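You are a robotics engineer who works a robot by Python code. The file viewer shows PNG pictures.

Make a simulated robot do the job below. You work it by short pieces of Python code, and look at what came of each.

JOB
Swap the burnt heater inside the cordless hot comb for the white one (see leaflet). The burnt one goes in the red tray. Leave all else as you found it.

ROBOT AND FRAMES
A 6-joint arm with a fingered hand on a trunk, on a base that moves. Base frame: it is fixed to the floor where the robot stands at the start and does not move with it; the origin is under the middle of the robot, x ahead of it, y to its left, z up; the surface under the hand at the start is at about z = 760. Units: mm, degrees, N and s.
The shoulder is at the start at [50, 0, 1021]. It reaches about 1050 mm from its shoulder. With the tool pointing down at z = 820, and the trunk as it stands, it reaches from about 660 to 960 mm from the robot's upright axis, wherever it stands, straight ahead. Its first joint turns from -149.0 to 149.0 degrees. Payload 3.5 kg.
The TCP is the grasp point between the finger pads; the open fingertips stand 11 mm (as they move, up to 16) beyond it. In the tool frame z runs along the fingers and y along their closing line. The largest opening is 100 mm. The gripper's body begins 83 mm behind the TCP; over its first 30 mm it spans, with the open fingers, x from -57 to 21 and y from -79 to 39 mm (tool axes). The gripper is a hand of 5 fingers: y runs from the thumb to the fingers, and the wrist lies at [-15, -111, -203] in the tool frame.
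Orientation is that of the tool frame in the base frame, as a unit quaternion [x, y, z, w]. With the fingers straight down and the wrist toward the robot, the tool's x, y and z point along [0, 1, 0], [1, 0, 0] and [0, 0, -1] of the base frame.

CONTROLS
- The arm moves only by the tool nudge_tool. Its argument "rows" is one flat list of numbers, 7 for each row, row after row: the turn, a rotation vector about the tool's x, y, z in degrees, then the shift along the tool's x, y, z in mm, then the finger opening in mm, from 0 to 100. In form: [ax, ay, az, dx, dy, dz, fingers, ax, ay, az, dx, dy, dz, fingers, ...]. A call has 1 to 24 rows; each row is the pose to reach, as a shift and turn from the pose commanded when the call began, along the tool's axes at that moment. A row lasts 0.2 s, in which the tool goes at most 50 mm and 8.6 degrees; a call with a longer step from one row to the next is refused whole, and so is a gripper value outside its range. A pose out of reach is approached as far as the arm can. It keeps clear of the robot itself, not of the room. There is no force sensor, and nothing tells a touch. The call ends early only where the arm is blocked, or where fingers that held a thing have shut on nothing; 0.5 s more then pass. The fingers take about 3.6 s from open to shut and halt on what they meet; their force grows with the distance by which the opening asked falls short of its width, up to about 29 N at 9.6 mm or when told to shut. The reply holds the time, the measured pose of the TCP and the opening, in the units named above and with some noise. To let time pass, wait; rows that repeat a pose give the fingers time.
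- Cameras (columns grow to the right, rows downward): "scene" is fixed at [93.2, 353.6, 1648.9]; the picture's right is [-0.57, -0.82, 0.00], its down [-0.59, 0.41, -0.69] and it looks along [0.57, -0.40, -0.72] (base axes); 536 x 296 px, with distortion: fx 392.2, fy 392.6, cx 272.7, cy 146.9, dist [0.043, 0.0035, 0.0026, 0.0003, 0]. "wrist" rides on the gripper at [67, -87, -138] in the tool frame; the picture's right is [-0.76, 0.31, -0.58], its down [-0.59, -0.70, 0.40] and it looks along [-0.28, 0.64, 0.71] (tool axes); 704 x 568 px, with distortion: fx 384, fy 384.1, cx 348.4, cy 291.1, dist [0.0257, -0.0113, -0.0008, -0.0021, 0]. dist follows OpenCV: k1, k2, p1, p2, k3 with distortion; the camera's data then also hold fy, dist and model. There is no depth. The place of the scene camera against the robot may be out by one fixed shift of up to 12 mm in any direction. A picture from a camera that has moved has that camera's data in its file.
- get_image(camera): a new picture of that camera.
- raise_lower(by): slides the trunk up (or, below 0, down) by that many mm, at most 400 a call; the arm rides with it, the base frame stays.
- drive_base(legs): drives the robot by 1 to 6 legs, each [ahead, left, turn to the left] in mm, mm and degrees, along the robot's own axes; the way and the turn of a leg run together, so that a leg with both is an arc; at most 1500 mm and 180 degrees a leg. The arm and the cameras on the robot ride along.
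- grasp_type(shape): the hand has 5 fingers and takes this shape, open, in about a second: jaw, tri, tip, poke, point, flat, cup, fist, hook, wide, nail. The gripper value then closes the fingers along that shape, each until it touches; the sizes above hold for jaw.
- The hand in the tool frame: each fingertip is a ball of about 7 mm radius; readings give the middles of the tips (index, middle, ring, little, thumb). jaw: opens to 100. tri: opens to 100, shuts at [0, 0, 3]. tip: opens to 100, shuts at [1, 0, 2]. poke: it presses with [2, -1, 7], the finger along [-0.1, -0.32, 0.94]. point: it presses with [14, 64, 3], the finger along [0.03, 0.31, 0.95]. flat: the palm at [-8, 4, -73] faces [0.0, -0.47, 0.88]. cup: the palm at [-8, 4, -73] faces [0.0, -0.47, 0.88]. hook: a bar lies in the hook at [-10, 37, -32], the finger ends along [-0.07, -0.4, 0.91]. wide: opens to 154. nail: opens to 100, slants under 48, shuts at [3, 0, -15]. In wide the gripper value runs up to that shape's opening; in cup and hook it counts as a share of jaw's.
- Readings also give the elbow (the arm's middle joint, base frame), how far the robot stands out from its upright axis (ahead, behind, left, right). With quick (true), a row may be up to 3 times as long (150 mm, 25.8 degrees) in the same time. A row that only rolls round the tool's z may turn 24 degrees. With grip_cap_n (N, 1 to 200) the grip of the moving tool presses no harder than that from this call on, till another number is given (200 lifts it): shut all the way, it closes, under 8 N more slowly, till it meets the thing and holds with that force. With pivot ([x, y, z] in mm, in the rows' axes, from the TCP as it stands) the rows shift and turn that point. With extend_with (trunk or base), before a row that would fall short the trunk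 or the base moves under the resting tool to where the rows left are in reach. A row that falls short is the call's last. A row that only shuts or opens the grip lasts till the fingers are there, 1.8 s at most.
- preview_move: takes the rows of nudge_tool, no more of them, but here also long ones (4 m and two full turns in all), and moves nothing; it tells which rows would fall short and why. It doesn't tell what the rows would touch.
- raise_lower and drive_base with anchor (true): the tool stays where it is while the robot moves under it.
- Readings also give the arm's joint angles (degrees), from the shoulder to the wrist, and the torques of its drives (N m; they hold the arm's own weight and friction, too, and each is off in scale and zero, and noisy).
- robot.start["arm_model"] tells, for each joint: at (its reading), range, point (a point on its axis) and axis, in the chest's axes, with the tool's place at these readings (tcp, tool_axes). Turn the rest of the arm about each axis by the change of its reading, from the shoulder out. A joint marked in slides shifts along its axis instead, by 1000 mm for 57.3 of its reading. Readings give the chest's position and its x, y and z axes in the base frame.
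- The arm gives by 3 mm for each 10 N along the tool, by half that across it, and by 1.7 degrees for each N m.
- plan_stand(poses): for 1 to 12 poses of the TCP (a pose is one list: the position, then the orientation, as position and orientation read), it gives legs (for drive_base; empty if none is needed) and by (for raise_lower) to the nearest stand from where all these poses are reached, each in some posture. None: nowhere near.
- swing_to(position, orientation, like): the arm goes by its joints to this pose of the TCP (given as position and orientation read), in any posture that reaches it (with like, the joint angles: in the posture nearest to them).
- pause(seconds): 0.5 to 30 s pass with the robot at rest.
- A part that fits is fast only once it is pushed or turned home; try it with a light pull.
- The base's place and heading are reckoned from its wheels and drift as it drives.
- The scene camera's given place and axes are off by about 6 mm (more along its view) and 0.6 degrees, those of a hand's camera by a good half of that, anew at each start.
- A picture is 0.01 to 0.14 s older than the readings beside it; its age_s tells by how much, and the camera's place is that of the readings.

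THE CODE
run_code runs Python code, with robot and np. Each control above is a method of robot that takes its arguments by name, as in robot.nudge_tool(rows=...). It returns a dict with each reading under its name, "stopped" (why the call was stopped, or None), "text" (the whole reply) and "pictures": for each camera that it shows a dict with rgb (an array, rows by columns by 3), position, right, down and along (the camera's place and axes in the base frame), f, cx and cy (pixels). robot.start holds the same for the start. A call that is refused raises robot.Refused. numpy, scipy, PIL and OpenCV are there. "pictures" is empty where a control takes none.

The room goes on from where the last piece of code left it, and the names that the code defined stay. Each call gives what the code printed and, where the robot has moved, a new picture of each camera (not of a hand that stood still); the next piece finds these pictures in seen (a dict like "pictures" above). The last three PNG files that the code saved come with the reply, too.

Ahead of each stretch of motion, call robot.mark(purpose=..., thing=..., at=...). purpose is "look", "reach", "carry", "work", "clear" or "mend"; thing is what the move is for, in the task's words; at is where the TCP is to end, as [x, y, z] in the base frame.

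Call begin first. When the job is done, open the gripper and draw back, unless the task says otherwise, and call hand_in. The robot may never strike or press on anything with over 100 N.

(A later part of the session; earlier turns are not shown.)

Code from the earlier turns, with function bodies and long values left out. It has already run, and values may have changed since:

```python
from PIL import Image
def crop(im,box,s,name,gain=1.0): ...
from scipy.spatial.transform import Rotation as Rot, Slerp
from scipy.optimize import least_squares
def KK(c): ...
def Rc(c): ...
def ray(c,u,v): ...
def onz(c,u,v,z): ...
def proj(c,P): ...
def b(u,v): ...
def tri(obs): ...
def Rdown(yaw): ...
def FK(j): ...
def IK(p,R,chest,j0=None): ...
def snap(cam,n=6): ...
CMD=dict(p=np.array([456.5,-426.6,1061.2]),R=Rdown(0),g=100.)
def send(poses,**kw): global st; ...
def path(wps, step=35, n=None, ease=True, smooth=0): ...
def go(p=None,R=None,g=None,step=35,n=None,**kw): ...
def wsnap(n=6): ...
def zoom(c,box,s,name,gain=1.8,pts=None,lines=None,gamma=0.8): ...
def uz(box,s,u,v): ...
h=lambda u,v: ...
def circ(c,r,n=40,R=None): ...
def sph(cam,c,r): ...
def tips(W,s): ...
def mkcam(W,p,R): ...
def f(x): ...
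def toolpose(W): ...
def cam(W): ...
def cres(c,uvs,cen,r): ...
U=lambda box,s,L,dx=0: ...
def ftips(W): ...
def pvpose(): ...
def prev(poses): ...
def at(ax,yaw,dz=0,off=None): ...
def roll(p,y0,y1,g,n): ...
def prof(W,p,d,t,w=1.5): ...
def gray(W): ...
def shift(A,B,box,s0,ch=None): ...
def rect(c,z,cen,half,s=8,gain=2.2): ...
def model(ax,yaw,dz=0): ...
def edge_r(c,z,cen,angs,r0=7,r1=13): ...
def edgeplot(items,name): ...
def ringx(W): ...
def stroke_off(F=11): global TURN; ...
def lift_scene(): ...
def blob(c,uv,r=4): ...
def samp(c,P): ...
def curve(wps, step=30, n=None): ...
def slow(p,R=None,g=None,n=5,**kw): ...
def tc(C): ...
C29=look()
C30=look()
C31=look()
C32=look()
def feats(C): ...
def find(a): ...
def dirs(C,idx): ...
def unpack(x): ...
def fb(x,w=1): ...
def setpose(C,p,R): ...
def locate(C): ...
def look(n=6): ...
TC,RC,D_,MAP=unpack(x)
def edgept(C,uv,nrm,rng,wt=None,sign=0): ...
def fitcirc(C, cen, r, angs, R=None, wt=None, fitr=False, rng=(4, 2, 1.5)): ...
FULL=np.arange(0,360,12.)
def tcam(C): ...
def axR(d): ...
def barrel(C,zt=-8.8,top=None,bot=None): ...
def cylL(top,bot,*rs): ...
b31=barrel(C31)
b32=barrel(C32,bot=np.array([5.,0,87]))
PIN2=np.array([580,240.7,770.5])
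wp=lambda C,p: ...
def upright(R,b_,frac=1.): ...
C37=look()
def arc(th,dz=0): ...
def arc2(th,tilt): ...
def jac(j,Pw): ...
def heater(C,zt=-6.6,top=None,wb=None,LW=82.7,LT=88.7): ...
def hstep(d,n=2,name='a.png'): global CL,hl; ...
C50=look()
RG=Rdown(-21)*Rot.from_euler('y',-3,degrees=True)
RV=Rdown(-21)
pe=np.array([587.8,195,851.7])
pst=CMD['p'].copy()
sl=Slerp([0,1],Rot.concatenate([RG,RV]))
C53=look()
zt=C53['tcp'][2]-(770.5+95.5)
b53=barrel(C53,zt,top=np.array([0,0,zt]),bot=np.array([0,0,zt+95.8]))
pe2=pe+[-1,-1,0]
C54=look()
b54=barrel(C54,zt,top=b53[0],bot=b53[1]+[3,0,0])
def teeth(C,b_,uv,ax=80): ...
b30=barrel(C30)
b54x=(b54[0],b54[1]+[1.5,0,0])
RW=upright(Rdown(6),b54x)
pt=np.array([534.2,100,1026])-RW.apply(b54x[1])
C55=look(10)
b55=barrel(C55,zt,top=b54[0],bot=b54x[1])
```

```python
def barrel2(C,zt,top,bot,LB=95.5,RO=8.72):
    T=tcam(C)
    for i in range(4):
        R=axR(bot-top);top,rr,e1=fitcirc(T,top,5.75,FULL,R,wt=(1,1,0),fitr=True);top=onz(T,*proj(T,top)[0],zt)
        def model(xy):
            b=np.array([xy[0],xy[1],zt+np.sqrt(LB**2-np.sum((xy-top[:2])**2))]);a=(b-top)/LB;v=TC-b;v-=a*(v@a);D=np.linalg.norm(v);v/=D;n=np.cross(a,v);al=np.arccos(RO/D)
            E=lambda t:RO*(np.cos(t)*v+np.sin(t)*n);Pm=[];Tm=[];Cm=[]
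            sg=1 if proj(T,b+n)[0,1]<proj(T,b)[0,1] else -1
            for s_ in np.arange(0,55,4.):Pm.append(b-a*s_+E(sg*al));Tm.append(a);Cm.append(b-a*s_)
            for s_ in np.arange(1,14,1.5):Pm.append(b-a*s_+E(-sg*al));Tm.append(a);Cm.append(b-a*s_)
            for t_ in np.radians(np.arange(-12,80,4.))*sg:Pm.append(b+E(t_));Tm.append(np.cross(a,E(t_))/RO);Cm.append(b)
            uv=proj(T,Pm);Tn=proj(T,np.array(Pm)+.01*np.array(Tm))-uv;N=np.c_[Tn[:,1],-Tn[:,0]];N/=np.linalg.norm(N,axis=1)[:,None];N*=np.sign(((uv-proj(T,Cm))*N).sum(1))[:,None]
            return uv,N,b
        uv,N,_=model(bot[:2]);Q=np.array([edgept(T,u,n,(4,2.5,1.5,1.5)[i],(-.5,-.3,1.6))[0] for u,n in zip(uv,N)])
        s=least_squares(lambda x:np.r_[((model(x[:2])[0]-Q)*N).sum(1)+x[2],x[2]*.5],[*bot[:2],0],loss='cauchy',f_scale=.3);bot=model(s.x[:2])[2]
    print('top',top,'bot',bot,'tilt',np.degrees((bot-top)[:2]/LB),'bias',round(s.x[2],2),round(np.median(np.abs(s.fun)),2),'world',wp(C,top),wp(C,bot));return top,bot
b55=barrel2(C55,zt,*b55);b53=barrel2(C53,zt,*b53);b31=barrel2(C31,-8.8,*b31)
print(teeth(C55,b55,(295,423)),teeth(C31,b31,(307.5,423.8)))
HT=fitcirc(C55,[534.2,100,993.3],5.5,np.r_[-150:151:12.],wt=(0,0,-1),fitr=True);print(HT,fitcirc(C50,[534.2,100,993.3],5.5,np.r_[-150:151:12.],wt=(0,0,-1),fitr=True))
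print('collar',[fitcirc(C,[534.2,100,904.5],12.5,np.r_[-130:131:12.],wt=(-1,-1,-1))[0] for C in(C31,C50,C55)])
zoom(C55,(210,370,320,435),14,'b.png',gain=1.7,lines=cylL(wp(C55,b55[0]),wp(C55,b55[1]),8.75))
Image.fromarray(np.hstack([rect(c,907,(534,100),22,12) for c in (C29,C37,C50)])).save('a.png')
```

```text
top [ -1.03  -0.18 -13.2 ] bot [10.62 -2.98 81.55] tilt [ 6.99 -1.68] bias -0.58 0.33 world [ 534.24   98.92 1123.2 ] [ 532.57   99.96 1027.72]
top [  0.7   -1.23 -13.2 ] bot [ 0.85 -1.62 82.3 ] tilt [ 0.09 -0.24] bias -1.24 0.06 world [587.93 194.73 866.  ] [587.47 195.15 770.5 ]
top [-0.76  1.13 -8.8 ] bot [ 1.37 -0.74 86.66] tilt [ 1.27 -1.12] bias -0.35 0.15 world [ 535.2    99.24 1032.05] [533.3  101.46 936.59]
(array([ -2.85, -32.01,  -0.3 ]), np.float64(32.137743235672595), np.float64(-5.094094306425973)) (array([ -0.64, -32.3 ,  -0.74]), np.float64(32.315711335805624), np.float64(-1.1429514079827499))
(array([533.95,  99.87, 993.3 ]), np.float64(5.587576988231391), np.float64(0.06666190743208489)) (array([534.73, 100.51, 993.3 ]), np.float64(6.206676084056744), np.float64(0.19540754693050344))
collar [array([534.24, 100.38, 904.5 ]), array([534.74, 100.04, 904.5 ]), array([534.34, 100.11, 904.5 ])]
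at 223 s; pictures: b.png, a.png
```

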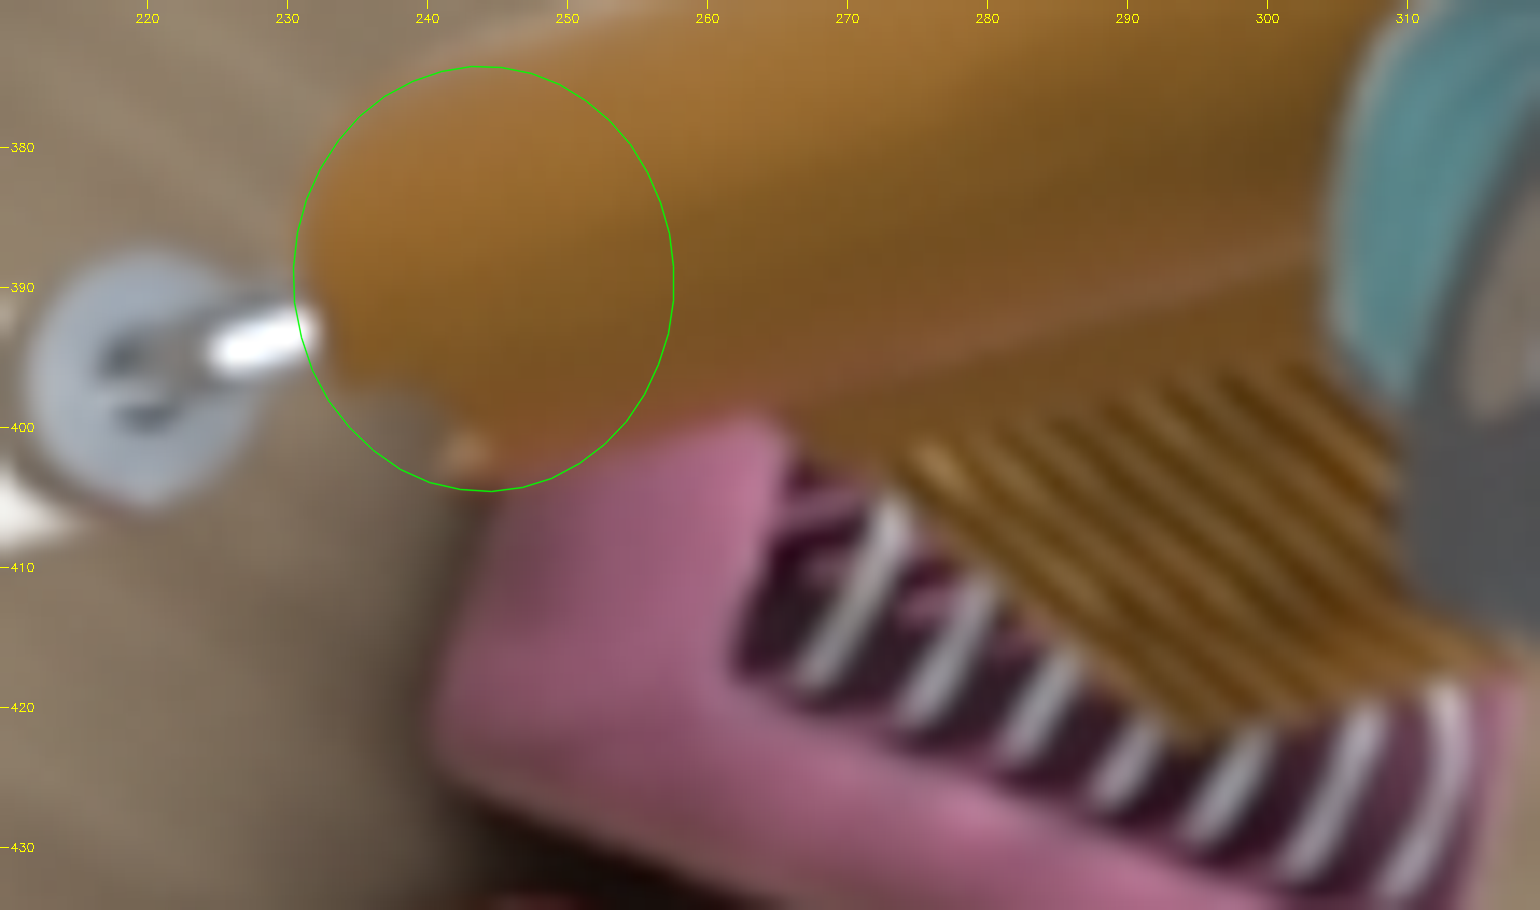

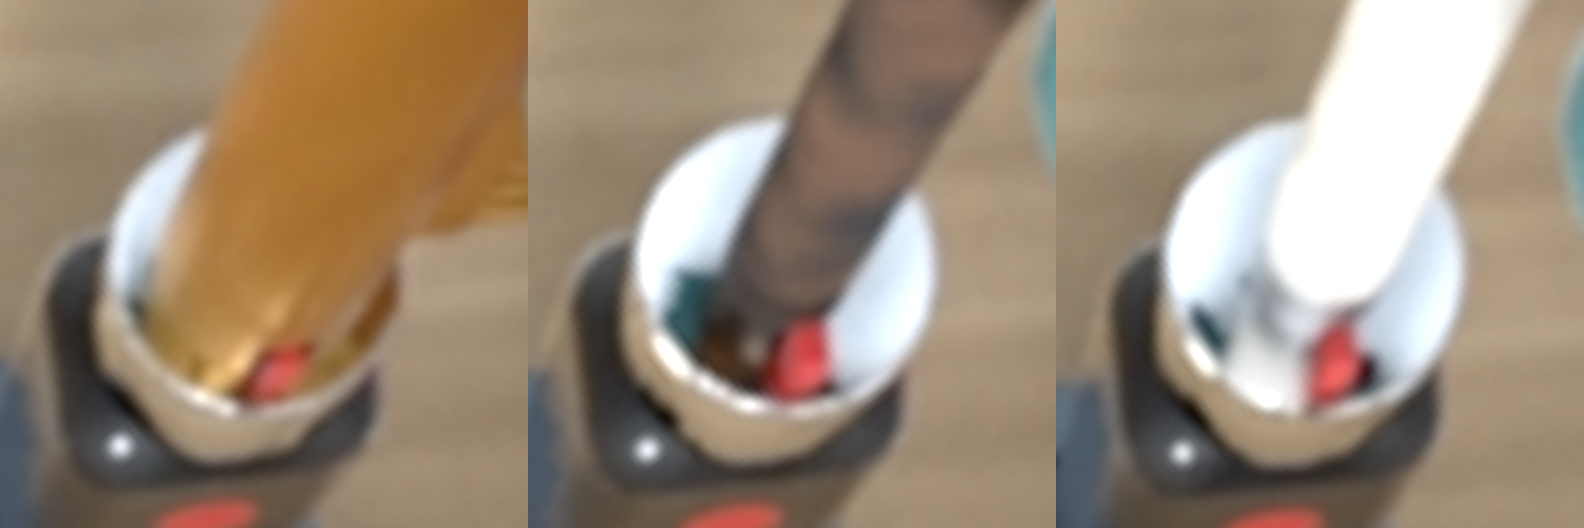

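```python
import inspect
print(CMD)
C=look()
print(C['tcp'],C['R'])
from PIL import Image
Image.fromarray(np.clip(C['rgb'],0,255).astype(np.uint8)).save('/tmp/w.png')
S=snap('scene')
Image.fromarray(np.clip(S['rgb'],0,255).astype(np.uint8)).resize((1072,592)).save('/tmp/s.png')
```

```text
{'p': array([ 534.91,   98.82, 1108.82]), 'R': Rotation.from_matrix(array([[-0.1 ,  0.99,  0.02],
                            [ 0.99,  0.11, -0.11],
                            [-0.11,  0.01, -0.99]])), 'g': 0}
tcp [ 534.65   98.52 1110.03] err [-0.26 -0.3   1.2 ] rot [ 0.15  0.01 -0.11] (293, np.float64(0.18)) [[8.6, 11.4, 2.5], [-9.8, 8.3, 4.1]] [0.8, -13.1, 2.0]
[ 534.65   98.52 1110.03] Rotation.from_matrix(array([[-0.1 ,  0.99,  0.02],
                            [ 0.99,  0.1 , -0.11],
                            [-0.11,  0.01, -0.99]]))
at 223 s; pictures: w.png, s.png
```

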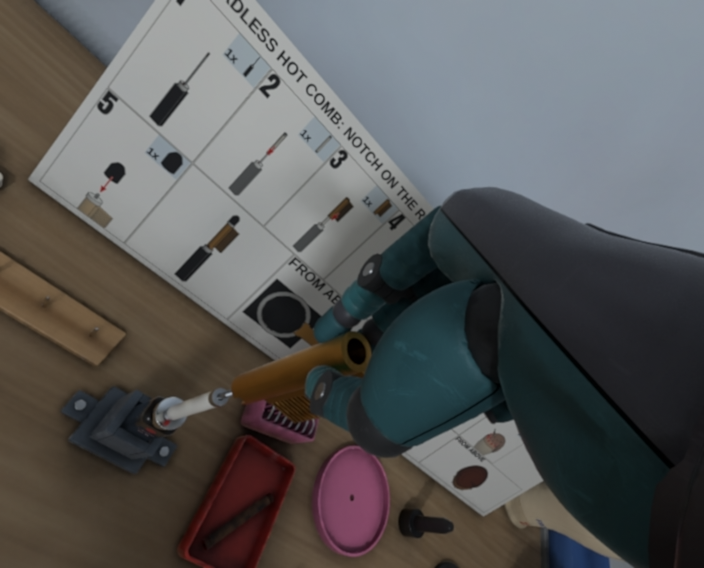

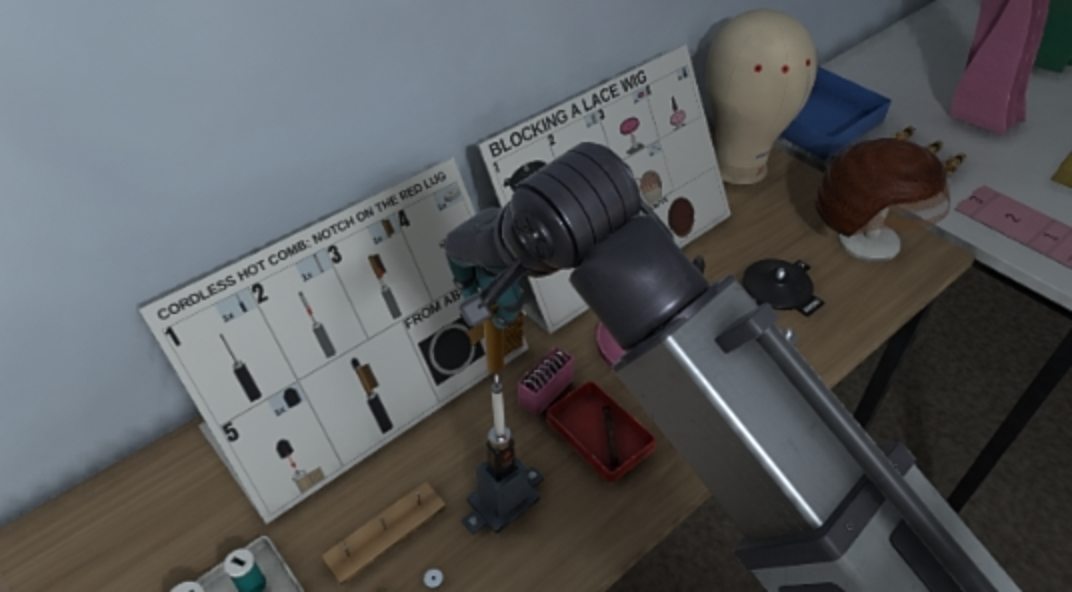

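```python
C56=C
b56=barrel2(C,zt,*b55)
zoom(C,(130,320,390,460),5,'/tmp/a.png')
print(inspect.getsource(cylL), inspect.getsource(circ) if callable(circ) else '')
zoom(C29,(130,300,440,480),4,'/tmp/b.png');print(C29['tcp'],C30['tcp'])
zoom(C30,(130,300,440,480),4,'/tmp/c.png')
```

```text
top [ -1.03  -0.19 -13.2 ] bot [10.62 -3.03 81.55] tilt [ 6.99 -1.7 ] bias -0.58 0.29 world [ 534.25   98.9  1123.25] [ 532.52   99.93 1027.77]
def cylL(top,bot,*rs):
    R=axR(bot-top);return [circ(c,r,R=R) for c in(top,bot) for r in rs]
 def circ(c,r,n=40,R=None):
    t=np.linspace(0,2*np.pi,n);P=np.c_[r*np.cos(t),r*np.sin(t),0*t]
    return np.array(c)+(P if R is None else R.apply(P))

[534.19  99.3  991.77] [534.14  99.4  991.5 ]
at 223 s; pictures: a.png, b.png, c.png
```

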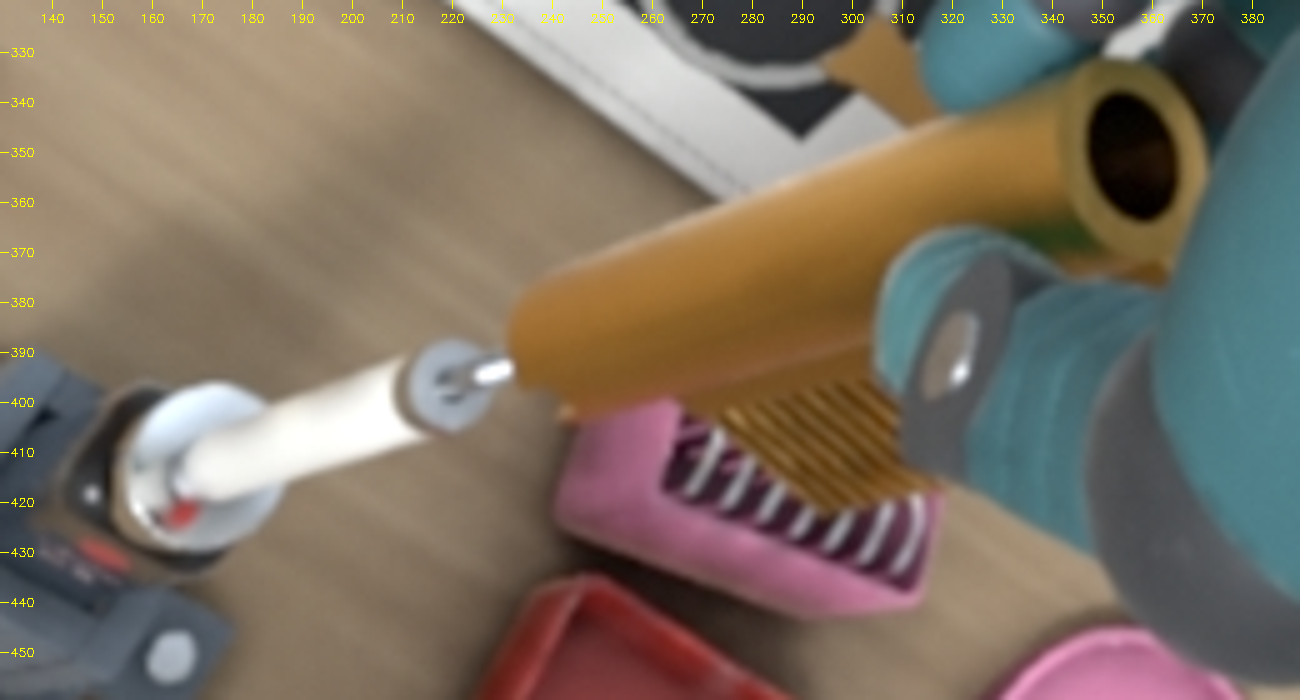

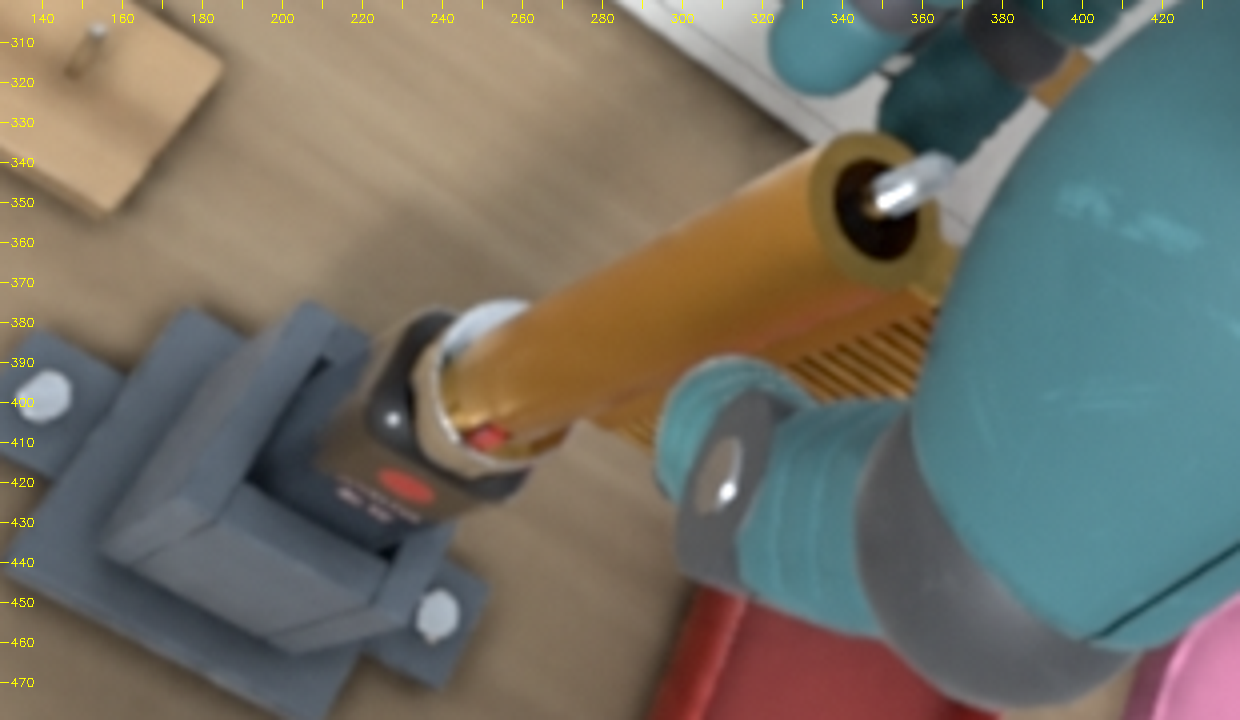

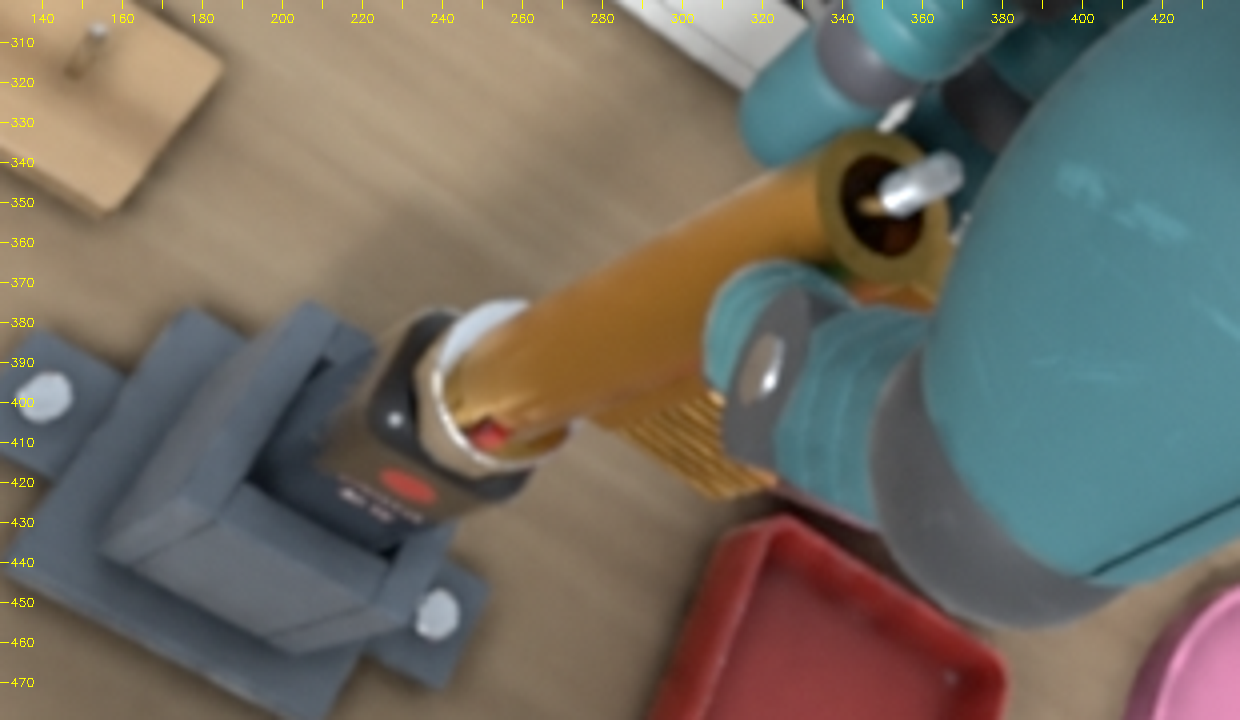

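```python
bias=np.array([.4,-.4,0])
def btrue(C,b): return (b[0], b[1]+C['R'].inv().apply(bias))
bt=btrue(C56,b56)
RW2=upright(Rot.from_euler('z',4,degrees=True)*CMD['R'],bt)
foot=np.array([534.05,99.95,997.0])
p=foot-RW2.apply(bt[1])-np.array([-.2,-.2,1.1])
print(p,RW2.as_matrix())
robot.mark(purpose='carry',thing='brass barrel of the hot comb (back over the white heater)',at=[float(p[0]),float(p[1]),986.])
send(slow(p,RW2,n=8))
C57=look();b57=barrel2(C57,zt,*b56)
zoom(C57,(150,320,390,460),5,'/tmp/a.png')
zoom(C57,(210,365,270,415),16,'/tmp/b.png',lines=[circ([534.0,99.9,993.3],5.5),circ(wp(C57,b57[1]),8.75)])
S=snap('scene',10);zoom(S,(225,150,275,245),10,'/tmp/c.png')
```

```text
[ 534.86   99.73 1078.17] [[-0.17  0.98  0.05]
 [ 0.98  0.17 -0.11]
 [-0.12  0.03 -0.99]]
t 224.4 cmd [ 534.86   99.73 1078.17] meas-cmd [-0.36  1.17  1.43] rot [-0.12 -0.28  0.13] grip 10.4 stopped None tq [0.36, 10.58, -0.65, 17.68, -0.1, 1.41, 0.09]
tcp [ 534.66   99.64 1079.48] err [-0.21 -0.09  1.31] rot [-0.07 -0.24 -0.03] (276, np.float64(0.17)) [[8.1, 11.6, 3.1], [-9.9, 9.4, 4.7]] [-0.6, -12.9, 1.9]
top [ -1.36  -0.22 -13.2 ] bot [11.64 -4.25 81.33] tilt [ 7.8  -2.42] bias -0.91 0.37 world [ 534.01   99.76 1092.73] [532.58 101.14 997.25]
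at 224 s; pictures: scene, wrist, a.png, b.png, c.png
```

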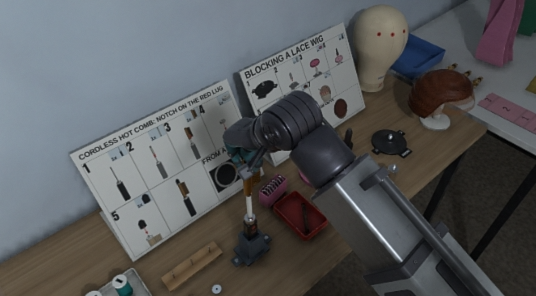

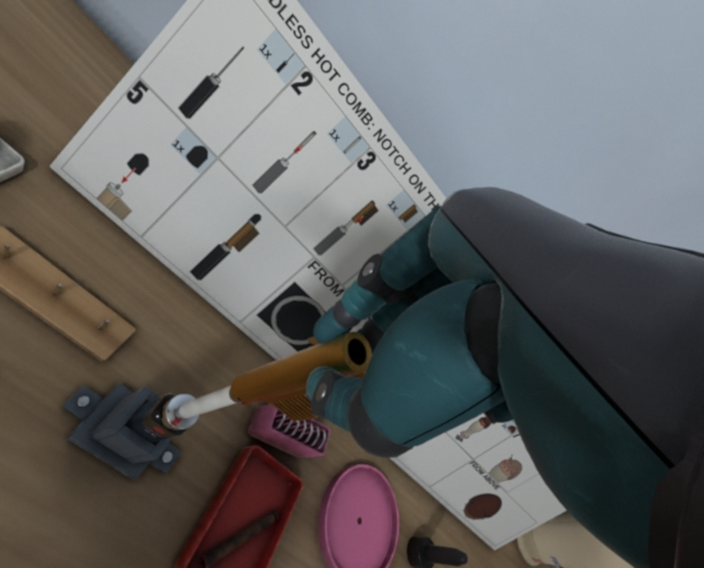

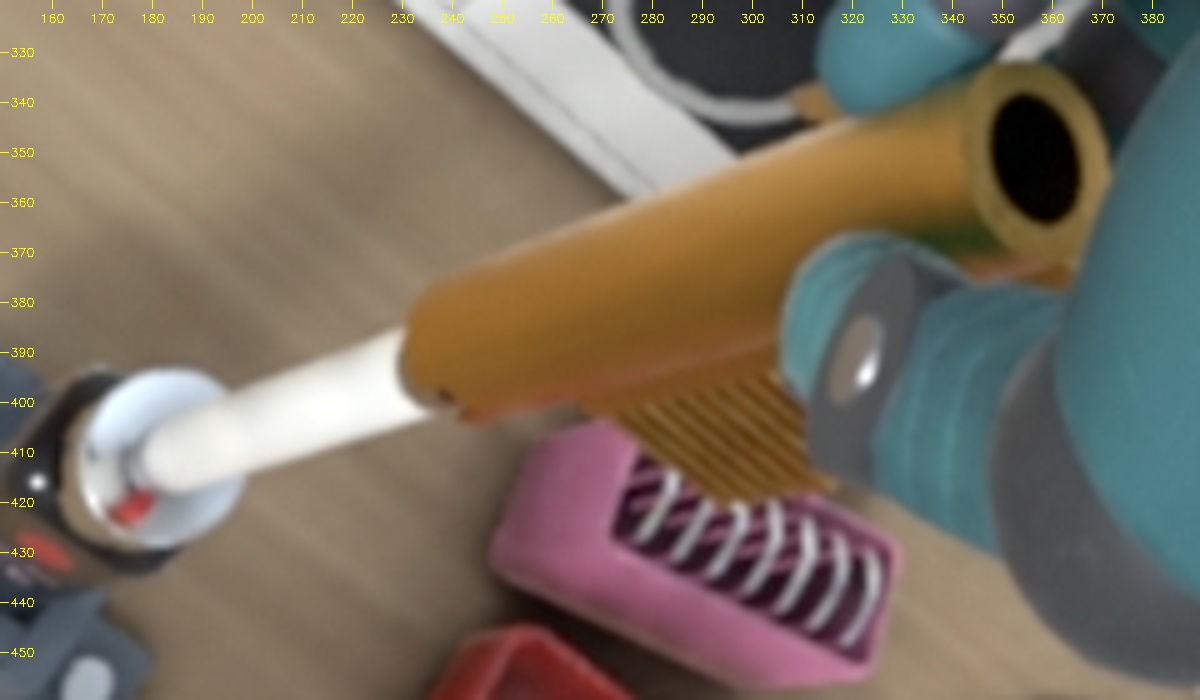

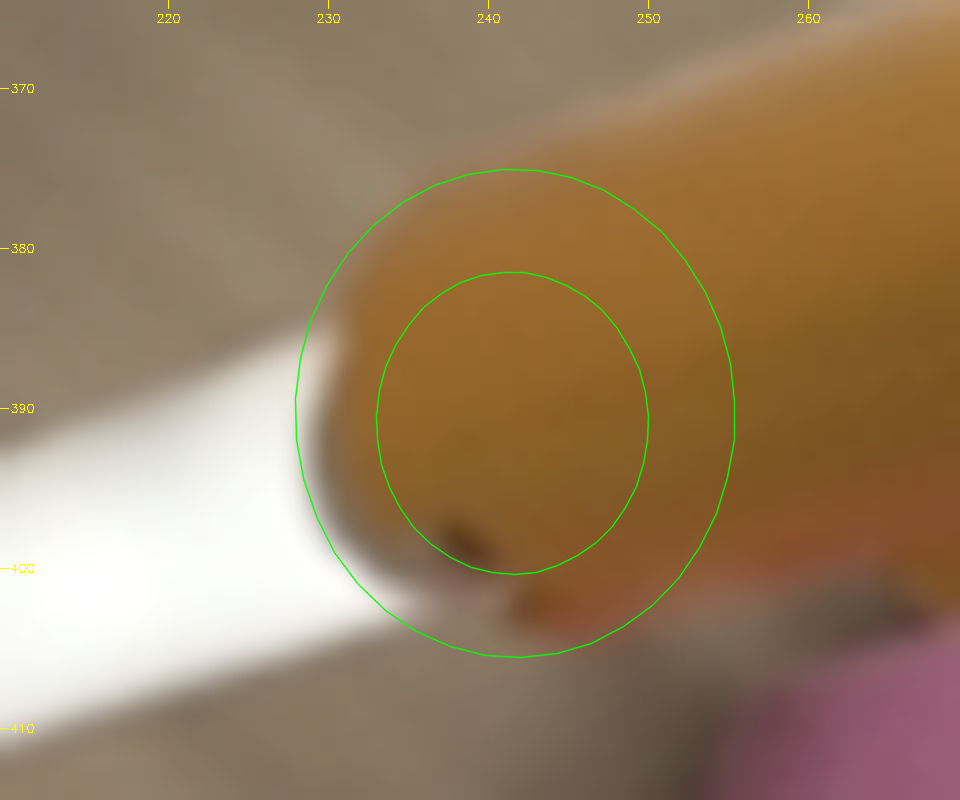

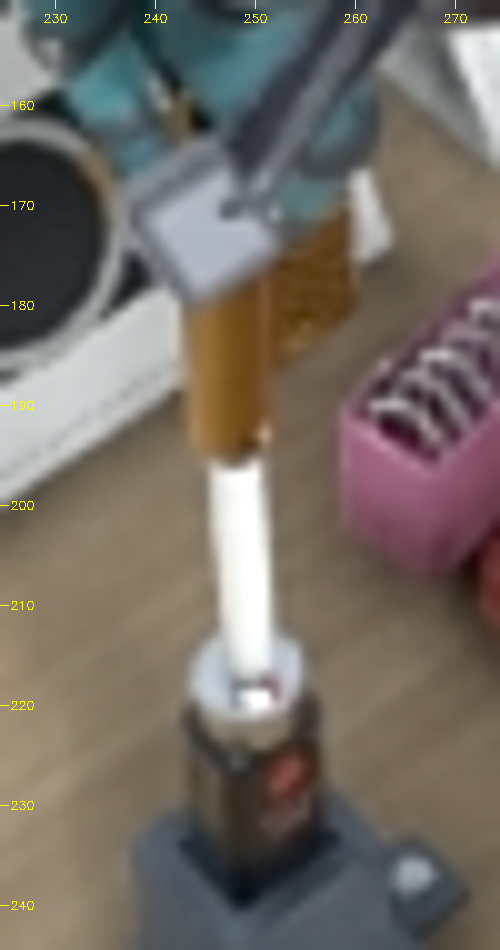

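```python
print(shift(C56,C57,(345,335,368,368),(0,0)))
print(shift(C56,C57,(280,395,305,412),(0,0)))
print(wp(C57,b56[1]),wp(C57,bt[1]))
a=zoom(C56,(210,360,280,415),10,None,lines=[circ([534.0,99.9,993.3],5.5),circ(wp(C56,bt[1]),8.75)])
b=zoom(C57,(210,360,280,415),10,None,lines=[circ([534.0,99.9,993.3],5.5),circ([534.0,99.9,988.3],5.5),circ([534.0,99.9,975],5.5),circ(wp(C57,bt[1]),8.75)])
a2=zoom(C56,(210,360,280,415),10,None);b2=zoom(C57,(210,360,280,415),10,None)
Image.fromarray(np.vstack([np.hstack([a,b]),np.hstack([a2,b2])])).save('/tmp/a.png')
```

```text
(array([0.55, 0.48]), np.float64(1.5850898384818555))
(array([-0.22, -0.67]), np.float64(2.9544137611504597))
[533.96 100.33 997.2 ] [534.39  99.96 997.21]
at 224 s; pictures: a.png
```

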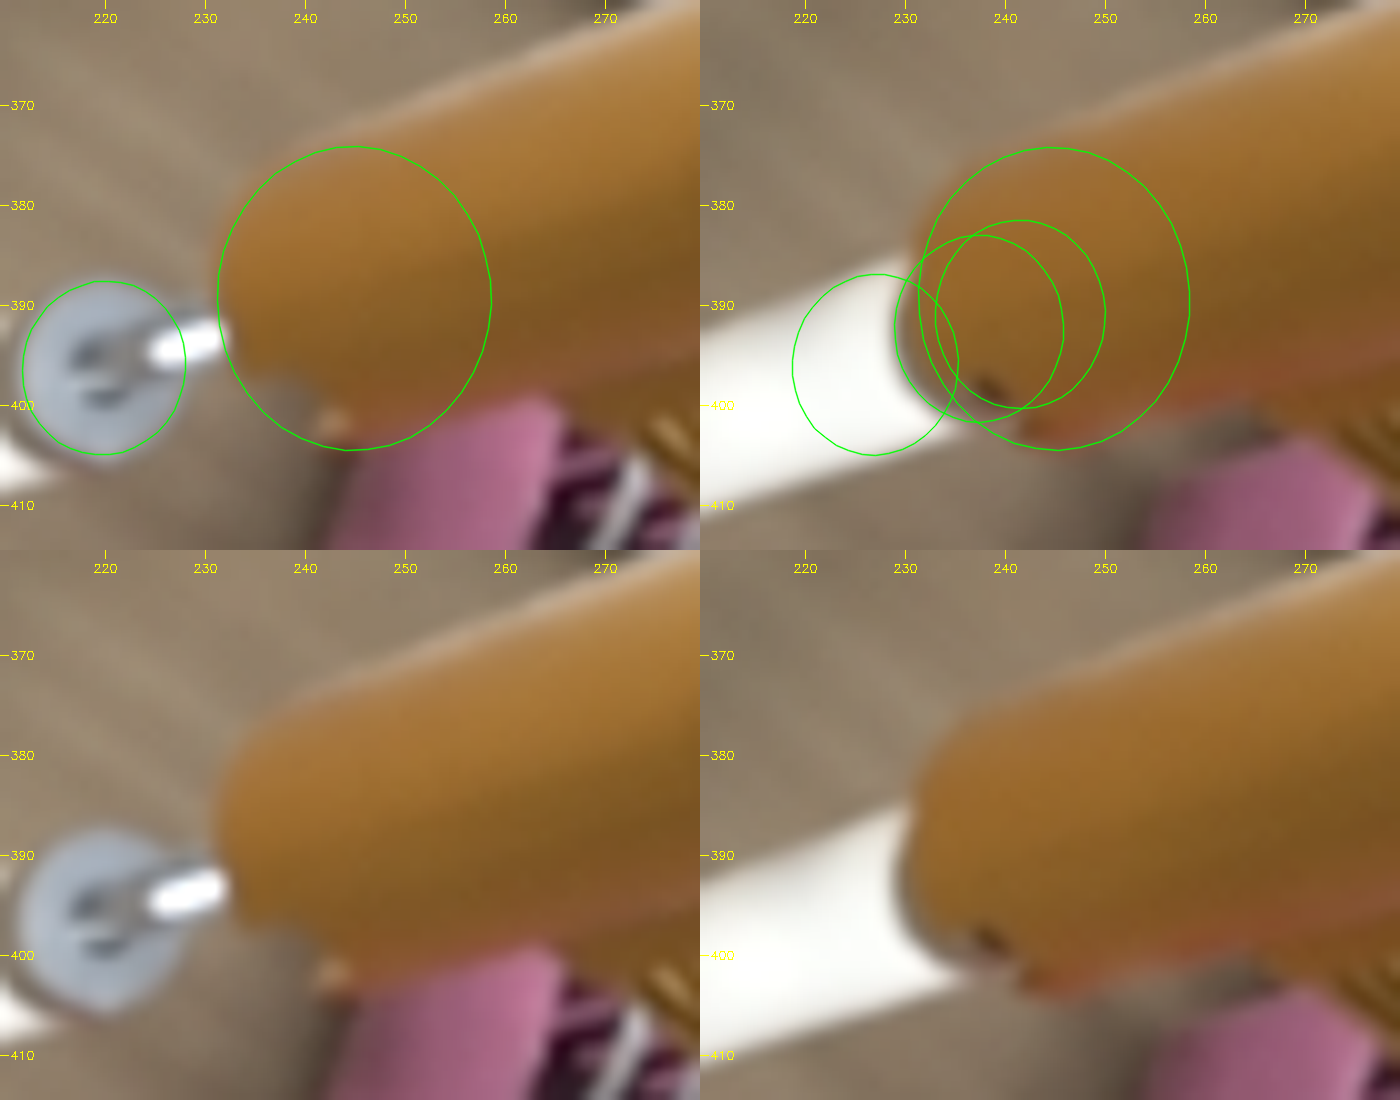

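```python
p=CMD['p'].copy()
send([(p+[0,-.1*min(1,i/2),-d],RW2,0) for i,d in enumerate([1.5,3,4.2,5.4,7,9,11])])
C58=look();b58=barrel2(C58,zt,*b56)
print(shift(C57,C58,(345,335,368,368),(0,0)),shift(C57,C58,(280,395,305,412),(0,0)))
zoom(C58,(150,320,390,460),5,'/tmp/a.png')
```

```text
t 226.1 cmd [ 534.86   99.63 1067.17] meas-cmd [0.74 1.87 0.83] rot [-0.11 -0.29 -0.03] grip 10.4 stopped None tq [0.74, 10.87, -0.93, 16.88, 0.09, 1.45, 0.04]
tcp [ 534.87   99.97 1068.43] err [0.   0.34 1.25] rot [-0.1  -0.18 -0.08] (278, np.float64(0.15)) [[8.1, 11.6, 3.1], [-8.8, 8.8, 4.9]] [0.2, -13.0, 2.7]
top [ -1.14  -0.38 -13.2 ] bot [11.02 -3.47 81.48] tilt [ 7.3  -1.85] bias -0.51 0.24 world [ 534.04  100.28 1081.65] [533.58 100.94 986.15]
(array([-0.44,  0.07]), np.float64(0.9942395673379442)) (array([-0.74, -1.11]), np.float64(2.8248265607617333))
at 226 s; pictures: scene, wrist, a.png
```

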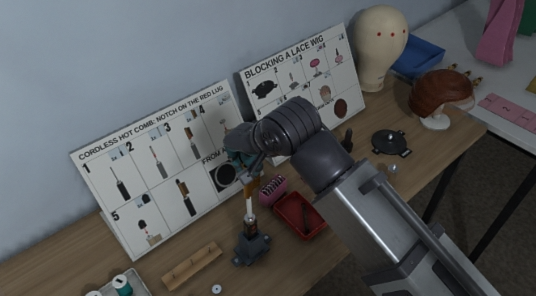

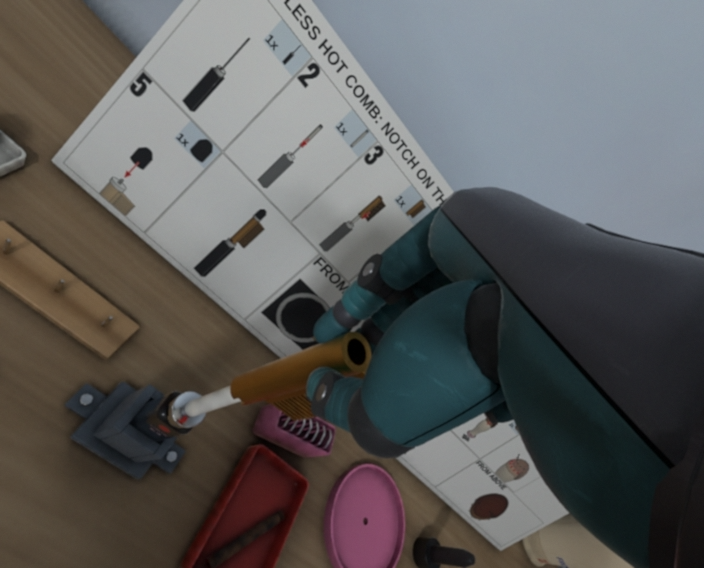

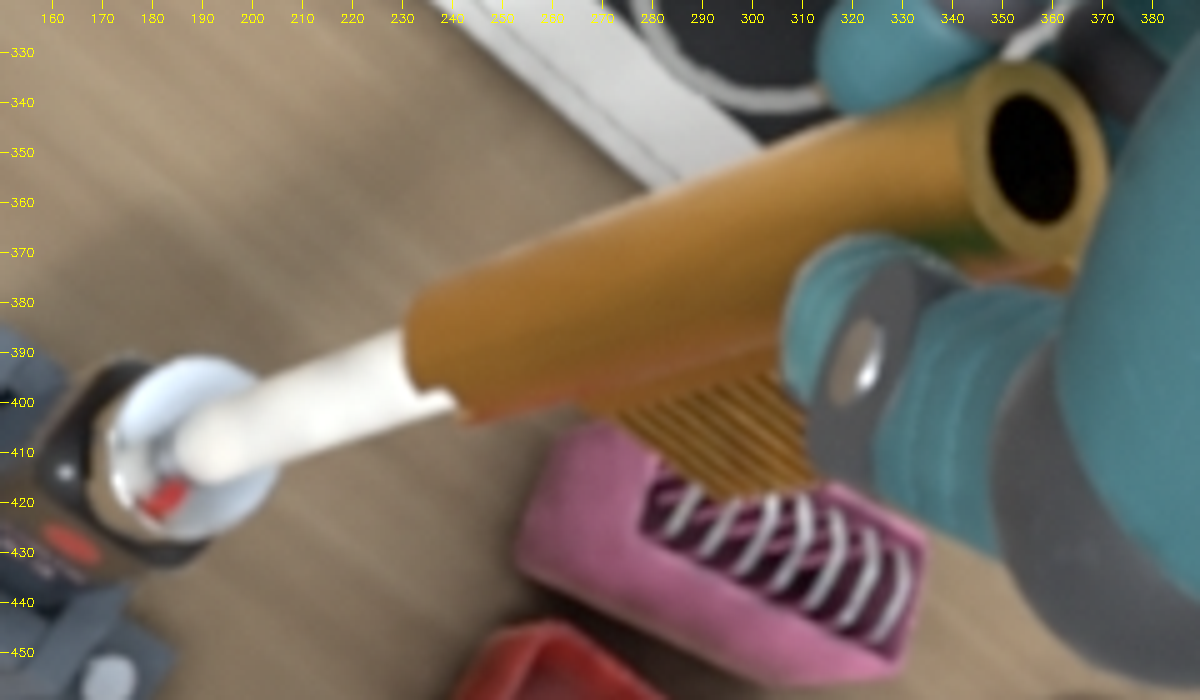

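```python
p=CMD['p']+[0,-.3,-73]
send(slow(p,RW2,n=14))
C59=look();b59=barrel2(C59,zt,*b58)
print(shift(C58,C59,(345,335,368,368),(0,0)),shift(C58,C59,(280,395,305,412),(0,0)))
zoom(C59,(180,320,400,460),5,'/tmp/a.png')
a=zoom(C59,(215,370,285,430),10,None);b=zoom(C30,(220,370,290,430),10,None)
Image.fromarray(np.hstack([a,b])).save('/tmp/b.png')
```

```text
t 229.2 cmd [534.86  99.33 994.17] meas-cmd [ 0.04 -1.23  1.93] rot [-0.12 -0.28  0.13] grip 10.4 stopped None tq [0.33, 10.6, -1.2, 11.86, -0.07, 1.47, 0.02]
tcp [535.87  98.43 996.32] err [ 1.01 -0.9   2.14] rot [-0.09 -0.25 -0.03] (264, np.float64(0.19)) [[8.1, 11.6, 3.1], [-8.8, 8.8, 4.9]] [-0.5, -13.6, 2.1]
top [ -1.25  -0.38 -13.2 ] bot [11.52 -3.15 81.41] tilt [ 7.66 -1.66] bias -0.33 0.33 world [ 535.05   98.63 1009.55] [534.91  99.98 914.06]
(array([0.5 , 0.41]), np.float64(18.23754005633089)) (array([-0.48, -0.29]), np.float64(2.849038680452148))
at 229 s; pictures: scene, wrist, a.png, b.png
```

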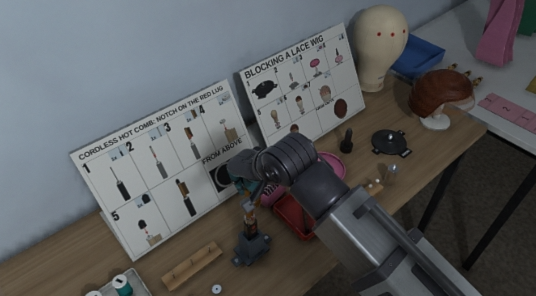

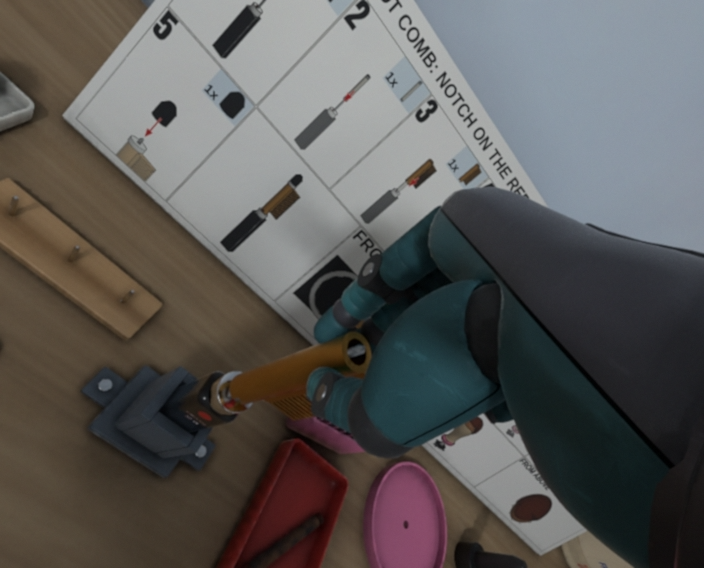

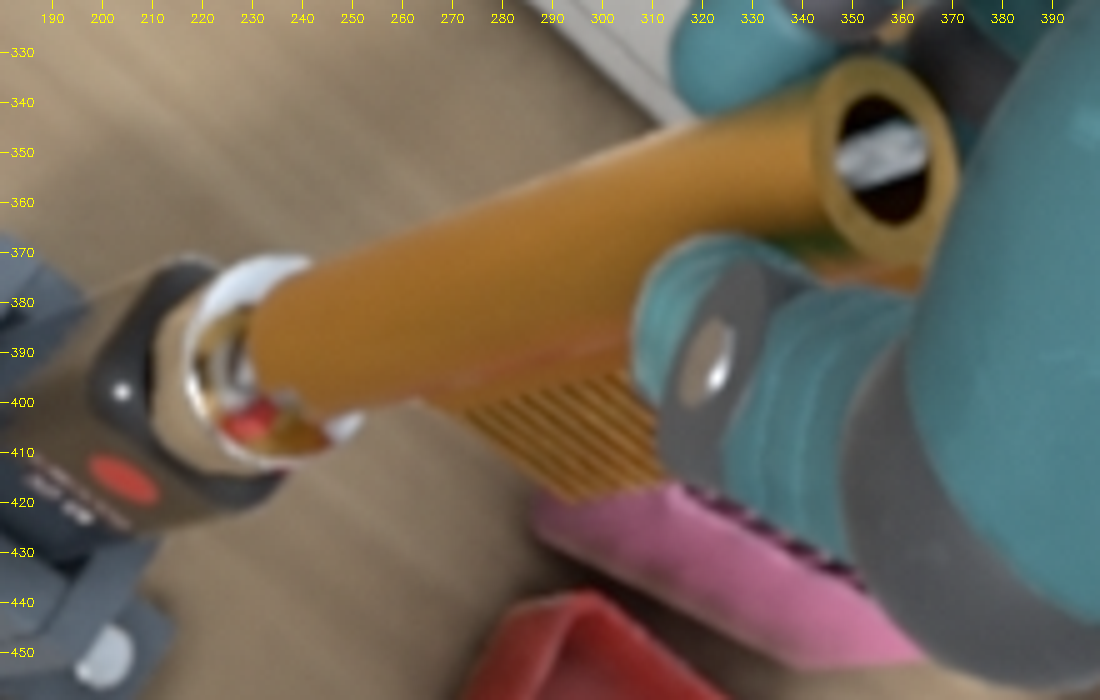

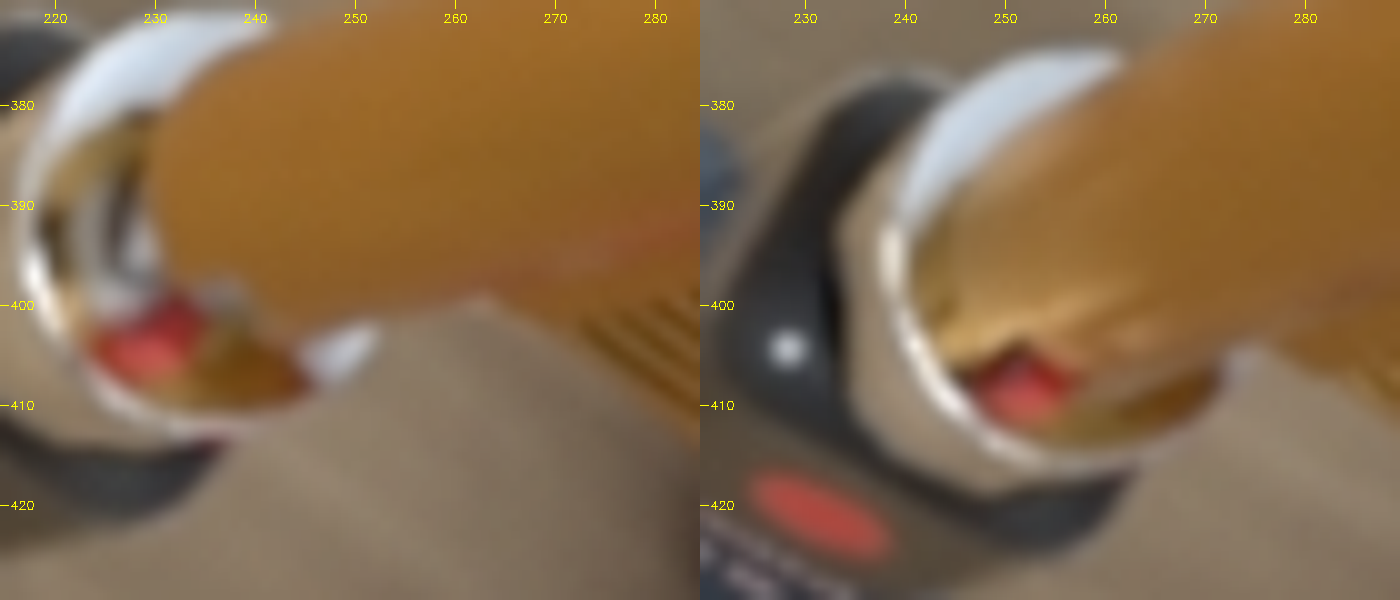

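```python
def az(C,uv,cen,z):
    X=onz(C,*uv,z)-cen;return np.round([np.hypot(*X[:2]),np.degrees(np.arctan2(X[1],X[0]))%360],1)
f=wp(C58,b58[1]);print('notch58',az(C58,(233.3,397.8),f,f[2]),az(C58,(241.5,403.8),f,f[2]))
f=wp(C59,b59[1]);print('notch59',az(C59,(232.3,398.3),f,f[2]),az(C59,(240.5,403.6),f,f[2]))
cc,rr,e=fitcirc(C58,[534.3,100.1,904.5],14,FULL,fitr=True);print(cc,rr,e)
L=[circ(cc,rr)]
for a in(186,):
    u=np.array([np.cos(np.radians(a)),np.sin(np.radians(a)),0]);v=np.array([-u[1],u[0],0])
    L.append(np.array([cc+u*r+v*w+[0,0,3] for r,w in[(6,-2.5),(9.5,-2.5),(9.5,2.5),(6,2.5),(6,-2.5)]]))
f=wp(C58,b58[1])
L.append(np.array([f+u*8.2+v*w+[0,0,h] for h,w in[(0,-3),(4,-3),(4,3),(0,3)]]))
a=zoom(C58,(165,380,255,435),14,None,lines=L,gain=1.5)
Image.fromarray(a).save('/tmp/a.png')
print(teeth(C59,b59,(294,420)))
zoom(C59,(260,390,340,430),14,'/tmp/b.png')
```

```text
notch58 [  7.9 167.6] [  8.2 212.5]
notch59 [  8.7 170.6] [  8.6 210.5]
[534.62 100.1  904.5 ] 12.52515720267072 0.14167819077882093
(array([  0.78, -31.42,  -0.45]), np.float64(31.428532062891264), np.float64(1.4187146410302915))
at 229 s; pictures: a.png, b.png
```

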